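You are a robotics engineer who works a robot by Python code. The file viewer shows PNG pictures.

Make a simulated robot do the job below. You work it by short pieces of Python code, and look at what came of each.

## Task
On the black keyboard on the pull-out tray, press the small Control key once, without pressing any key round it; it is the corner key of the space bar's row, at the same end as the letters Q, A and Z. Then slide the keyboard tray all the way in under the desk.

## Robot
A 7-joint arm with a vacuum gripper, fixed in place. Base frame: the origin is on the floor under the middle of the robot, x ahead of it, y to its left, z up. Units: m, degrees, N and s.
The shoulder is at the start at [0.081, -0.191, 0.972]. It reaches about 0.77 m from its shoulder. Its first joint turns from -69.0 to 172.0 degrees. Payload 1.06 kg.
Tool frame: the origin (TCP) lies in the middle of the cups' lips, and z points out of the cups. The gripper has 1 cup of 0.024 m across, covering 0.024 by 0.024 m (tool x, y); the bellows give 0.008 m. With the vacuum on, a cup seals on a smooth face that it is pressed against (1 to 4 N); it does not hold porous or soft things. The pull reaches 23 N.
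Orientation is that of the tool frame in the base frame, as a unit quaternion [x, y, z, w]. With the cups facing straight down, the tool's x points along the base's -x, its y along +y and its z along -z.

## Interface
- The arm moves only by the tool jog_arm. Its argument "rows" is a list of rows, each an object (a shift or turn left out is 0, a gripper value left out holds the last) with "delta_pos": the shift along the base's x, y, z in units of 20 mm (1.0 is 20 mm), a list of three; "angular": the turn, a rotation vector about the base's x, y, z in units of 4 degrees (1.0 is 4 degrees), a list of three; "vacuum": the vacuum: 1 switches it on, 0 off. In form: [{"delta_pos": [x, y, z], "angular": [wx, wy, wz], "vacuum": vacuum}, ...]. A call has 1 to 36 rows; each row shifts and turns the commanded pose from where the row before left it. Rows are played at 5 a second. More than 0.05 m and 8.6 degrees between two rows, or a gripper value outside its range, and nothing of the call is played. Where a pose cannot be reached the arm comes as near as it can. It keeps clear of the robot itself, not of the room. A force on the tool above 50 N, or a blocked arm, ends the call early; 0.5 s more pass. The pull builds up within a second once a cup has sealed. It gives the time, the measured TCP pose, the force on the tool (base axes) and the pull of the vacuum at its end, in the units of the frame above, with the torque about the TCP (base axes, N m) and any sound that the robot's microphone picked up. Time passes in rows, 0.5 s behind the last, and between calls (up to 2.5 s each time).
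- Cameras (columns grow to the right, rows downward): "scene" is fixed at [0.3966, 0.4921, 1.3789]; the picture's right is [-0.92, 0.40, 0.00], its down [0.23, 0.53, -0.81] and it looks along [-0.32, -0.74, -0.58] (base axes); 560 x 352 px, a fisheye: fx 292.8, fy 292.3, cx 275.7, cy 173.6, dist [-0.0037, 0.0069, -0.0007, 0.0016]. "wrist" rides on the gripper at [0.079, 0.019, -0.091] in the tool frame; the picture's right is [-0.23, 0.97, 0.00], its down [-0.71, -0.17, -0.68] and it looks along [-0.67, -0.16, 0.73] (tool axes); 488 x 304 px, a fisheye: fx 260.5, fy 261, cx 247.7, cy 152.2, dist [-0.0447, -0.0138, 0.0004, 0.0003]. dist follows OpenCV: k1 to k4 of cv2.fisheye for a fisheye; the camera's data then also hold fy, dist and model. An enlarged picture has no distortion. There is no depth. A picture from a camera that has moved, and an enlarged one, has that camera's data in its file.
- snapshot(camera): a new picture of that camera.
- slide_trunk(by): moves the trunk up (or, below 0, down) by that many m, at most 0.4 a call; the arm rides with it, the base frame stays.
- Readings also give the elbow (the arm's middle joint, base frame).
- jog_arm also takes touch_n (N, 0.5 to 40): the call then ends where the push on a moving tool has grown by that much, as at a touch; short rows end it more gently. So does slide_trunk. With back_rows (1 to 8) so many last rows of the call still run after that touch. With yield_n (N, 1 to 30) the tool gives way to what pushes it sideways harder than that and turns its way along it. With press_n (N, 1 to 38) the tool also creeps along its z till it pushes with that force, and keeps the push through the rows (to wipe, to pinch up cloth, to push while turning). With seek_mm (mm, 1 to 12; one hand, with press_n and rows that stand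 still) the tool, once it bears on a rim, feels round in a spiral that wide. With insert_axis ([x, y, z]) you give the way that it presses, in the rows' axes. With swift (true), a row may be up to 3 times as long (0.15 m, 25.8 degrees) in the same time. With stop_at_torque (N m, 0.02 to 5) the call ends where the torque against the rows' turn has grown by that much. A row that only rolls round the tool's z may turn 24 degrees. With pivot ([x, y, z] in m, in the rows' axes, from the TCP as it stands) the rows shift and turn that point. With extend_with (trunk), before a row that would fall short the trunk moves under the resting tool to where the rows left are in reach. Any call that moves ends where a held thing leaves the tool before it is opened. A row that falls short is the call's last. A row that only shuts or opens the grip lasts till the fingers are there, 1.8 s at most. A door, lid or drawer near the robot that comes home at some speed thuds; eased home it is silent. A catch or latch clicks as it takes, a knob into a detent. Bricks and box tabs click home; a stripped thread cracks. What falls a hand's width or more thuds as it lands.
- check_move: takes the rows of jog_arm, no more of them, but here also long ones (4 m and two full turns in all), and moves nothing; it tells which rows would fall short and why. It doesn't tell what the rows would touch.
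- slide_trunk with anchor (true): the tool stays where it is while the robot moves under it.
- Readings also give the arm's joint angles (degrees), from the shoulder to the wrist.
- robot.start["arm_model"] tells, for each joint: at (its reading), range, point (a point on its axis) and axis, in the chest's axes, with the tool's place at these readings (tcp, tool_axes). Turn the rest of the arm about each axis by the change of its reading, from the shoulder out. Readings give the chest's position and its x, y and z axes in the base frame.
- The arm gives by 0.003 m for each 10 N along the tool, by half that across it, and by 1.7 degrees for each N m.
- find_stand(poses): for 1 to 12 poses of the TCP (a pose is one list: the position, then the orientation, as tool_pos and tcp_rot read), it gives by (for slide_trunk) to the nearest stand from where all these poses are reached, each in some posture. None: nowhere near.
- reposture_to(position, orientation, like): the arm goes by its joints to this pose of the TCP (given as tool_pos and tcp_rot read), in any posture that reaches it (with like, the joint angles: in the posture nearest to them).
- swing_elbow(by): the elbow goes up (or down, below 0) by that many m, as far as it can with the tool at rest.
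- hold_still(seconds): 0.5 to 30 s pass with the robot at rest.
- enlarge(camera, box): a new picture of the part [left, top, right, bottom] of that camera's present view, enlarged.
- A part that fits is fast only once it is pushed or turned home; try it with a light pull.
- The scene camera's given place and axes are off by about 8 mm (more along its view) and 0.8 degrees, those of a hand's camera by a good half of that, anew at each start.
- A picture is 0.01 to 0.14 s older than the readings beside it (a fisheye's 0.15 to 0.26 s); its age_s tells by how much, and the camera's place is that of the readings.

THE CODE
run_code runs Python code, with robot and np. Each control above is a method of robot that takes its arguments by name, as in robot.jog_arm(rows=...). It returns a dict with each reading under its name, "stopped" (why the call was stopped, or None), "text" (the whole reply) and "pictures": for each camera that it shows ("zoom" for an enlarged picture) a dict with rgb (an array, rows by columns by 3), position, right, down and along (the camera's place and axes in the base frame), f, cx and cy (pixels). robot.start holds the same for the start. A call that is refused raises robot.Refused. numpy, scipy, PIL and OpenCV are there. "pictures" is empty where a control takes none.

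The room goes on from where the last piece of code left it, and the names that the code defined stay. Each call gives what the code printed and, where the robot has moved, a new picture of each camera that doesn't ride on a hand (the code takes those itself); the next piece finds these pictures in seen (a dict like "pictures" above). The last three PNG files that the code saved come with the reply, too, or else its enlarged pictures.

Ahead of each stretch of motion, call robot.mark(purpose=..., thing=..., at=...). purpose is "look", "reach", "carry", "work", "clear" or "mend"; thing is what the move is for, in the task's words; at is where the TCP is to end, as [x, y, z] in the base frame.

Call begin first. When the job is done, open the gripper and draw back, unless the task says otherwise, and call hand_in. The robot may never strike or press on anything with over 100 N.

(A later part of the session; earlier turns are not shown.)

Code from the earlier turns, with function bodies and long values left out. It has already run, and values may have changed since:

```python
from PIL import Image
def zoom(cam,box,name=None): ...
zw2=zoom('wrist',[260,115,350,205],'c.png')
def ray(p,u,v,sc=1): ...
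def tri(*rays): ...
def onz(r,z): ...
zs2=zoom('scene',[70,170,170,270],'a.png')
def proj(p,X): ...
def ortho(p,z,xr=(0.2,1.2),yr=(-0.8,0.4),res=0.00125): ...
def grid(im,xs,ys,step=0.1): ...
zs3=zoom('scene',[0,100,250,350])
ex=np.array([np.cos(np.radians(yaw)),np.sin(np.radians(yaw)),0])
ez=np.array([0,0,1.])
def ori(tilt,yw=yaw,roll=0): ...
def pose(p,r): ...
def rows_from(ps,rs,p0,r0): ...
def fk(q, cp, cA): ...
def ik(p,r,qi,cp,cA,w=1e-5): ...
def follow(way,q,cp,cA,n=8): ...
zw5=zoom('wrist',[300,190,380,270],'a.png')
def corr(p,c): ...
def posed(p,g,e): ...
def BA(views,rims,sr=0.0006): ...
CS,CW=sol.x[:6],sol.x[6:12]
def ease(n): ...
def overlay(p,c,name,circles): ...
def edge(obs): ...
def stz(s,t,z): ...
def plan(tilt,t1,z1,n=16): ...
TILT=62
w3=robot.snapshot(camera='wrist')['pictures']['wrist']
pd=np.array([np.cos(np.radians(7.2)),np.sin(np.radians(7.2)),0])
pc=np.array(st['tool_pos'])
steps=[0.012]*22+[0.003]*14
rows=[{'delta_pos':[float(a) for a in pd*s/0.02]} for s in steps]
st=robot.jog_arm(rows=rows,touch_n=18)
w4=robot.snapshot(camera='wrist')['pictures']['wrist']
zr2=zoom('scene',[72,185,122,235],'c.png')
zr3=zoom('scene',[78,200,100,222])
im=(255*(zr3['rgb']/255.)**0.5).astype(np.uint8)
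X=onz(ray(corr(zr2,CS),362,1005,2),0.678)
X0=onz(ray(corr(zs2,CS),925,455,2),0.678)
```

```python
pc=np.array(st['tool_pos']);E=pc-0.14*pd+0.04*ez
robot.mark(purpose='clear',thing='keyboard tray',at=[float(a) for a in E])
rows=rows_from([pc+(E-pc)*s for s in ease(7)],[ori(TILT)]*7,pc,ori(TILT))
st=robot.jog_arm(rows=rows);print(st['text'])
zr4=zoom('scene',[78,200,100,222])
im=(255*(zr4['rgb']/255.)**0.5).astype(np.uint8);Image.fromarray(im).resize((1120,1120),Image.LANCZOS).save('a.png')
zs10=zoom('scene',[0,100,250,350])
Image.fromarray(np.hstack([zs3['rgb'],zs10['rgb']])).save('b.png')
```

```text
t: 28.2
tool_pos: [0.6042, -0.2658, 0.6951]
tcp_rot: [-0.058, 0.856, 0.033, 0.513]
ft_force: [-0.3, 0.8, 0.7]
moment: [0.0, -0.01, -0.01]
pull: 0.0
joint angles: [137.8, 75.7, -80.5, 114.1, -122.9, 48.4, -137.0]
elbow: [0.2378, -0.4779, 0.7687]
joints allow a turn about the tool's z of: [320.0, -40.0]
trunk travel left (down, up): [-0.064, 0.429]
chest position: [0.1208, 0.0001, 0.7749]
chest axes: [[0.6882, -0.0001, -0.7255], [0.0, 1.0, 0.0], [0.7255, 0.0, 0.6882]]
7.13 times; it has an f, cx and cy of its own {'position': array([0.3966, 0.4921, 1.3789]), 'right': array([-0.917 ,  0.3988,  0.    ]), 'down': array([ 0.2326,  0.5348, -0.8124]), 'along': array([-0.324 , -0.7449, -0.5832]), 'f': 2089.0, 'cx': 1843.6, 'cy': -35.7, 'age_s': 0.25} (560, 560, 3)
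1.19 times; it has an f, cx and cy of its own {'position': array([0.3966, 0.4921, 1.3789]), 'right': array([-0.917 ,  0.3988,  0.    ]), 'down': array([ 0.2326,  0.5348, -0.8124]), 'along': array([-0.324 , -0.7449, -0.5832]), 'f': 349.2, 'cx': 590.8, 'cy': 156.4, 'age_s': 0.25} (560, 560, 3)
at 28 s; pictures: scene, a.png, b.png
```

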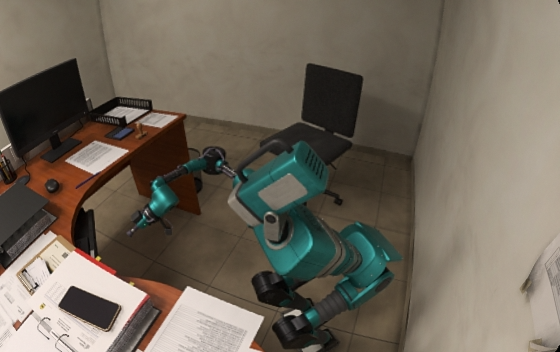

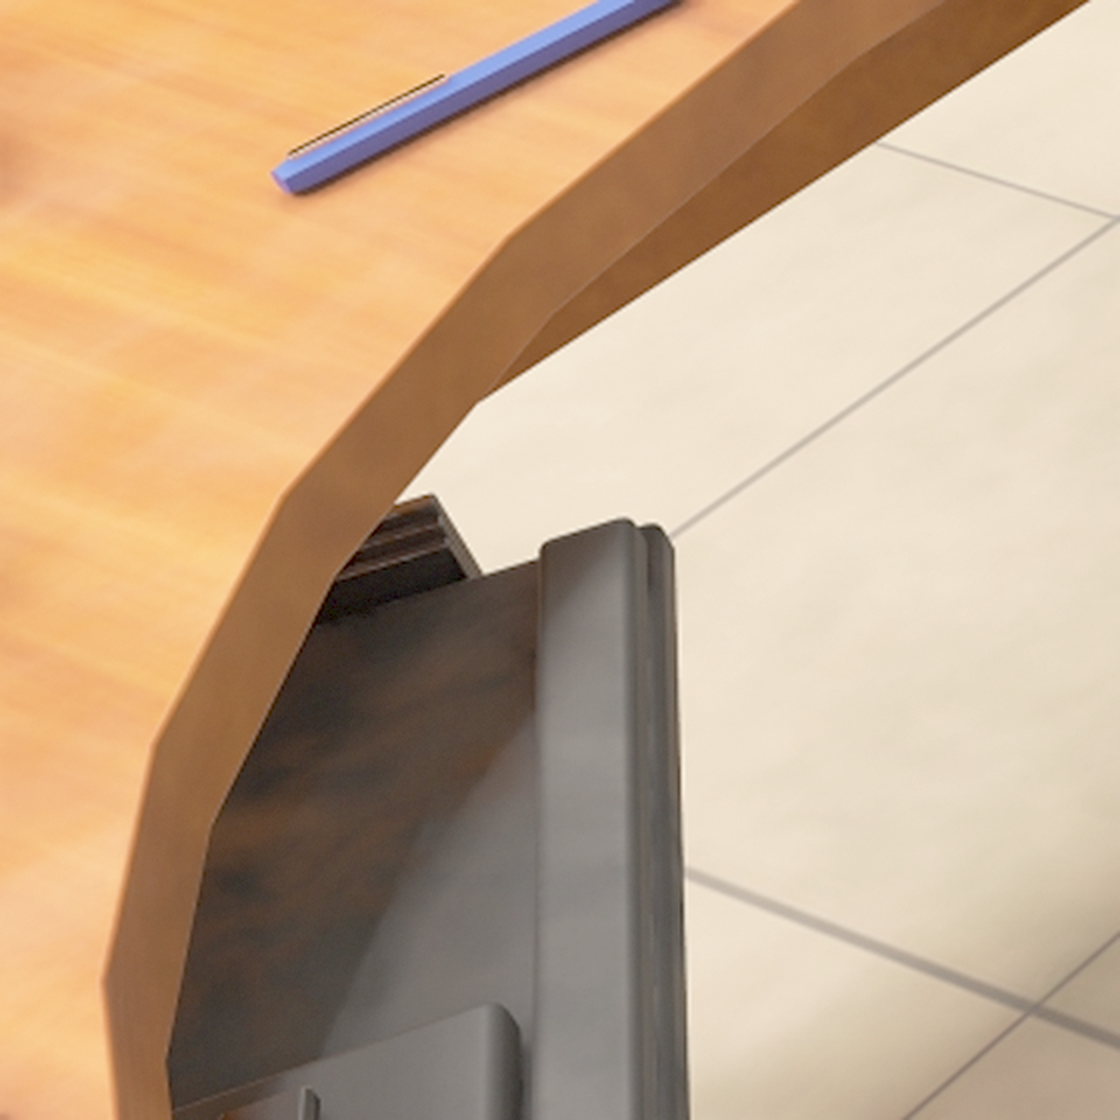

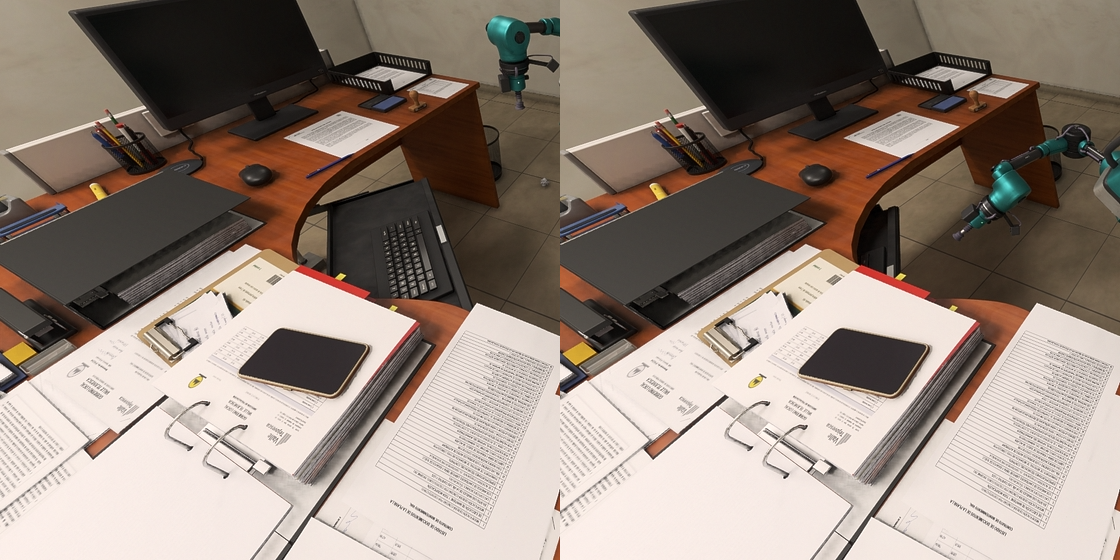

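Request:
hand_in()

```text
Handed in.
```

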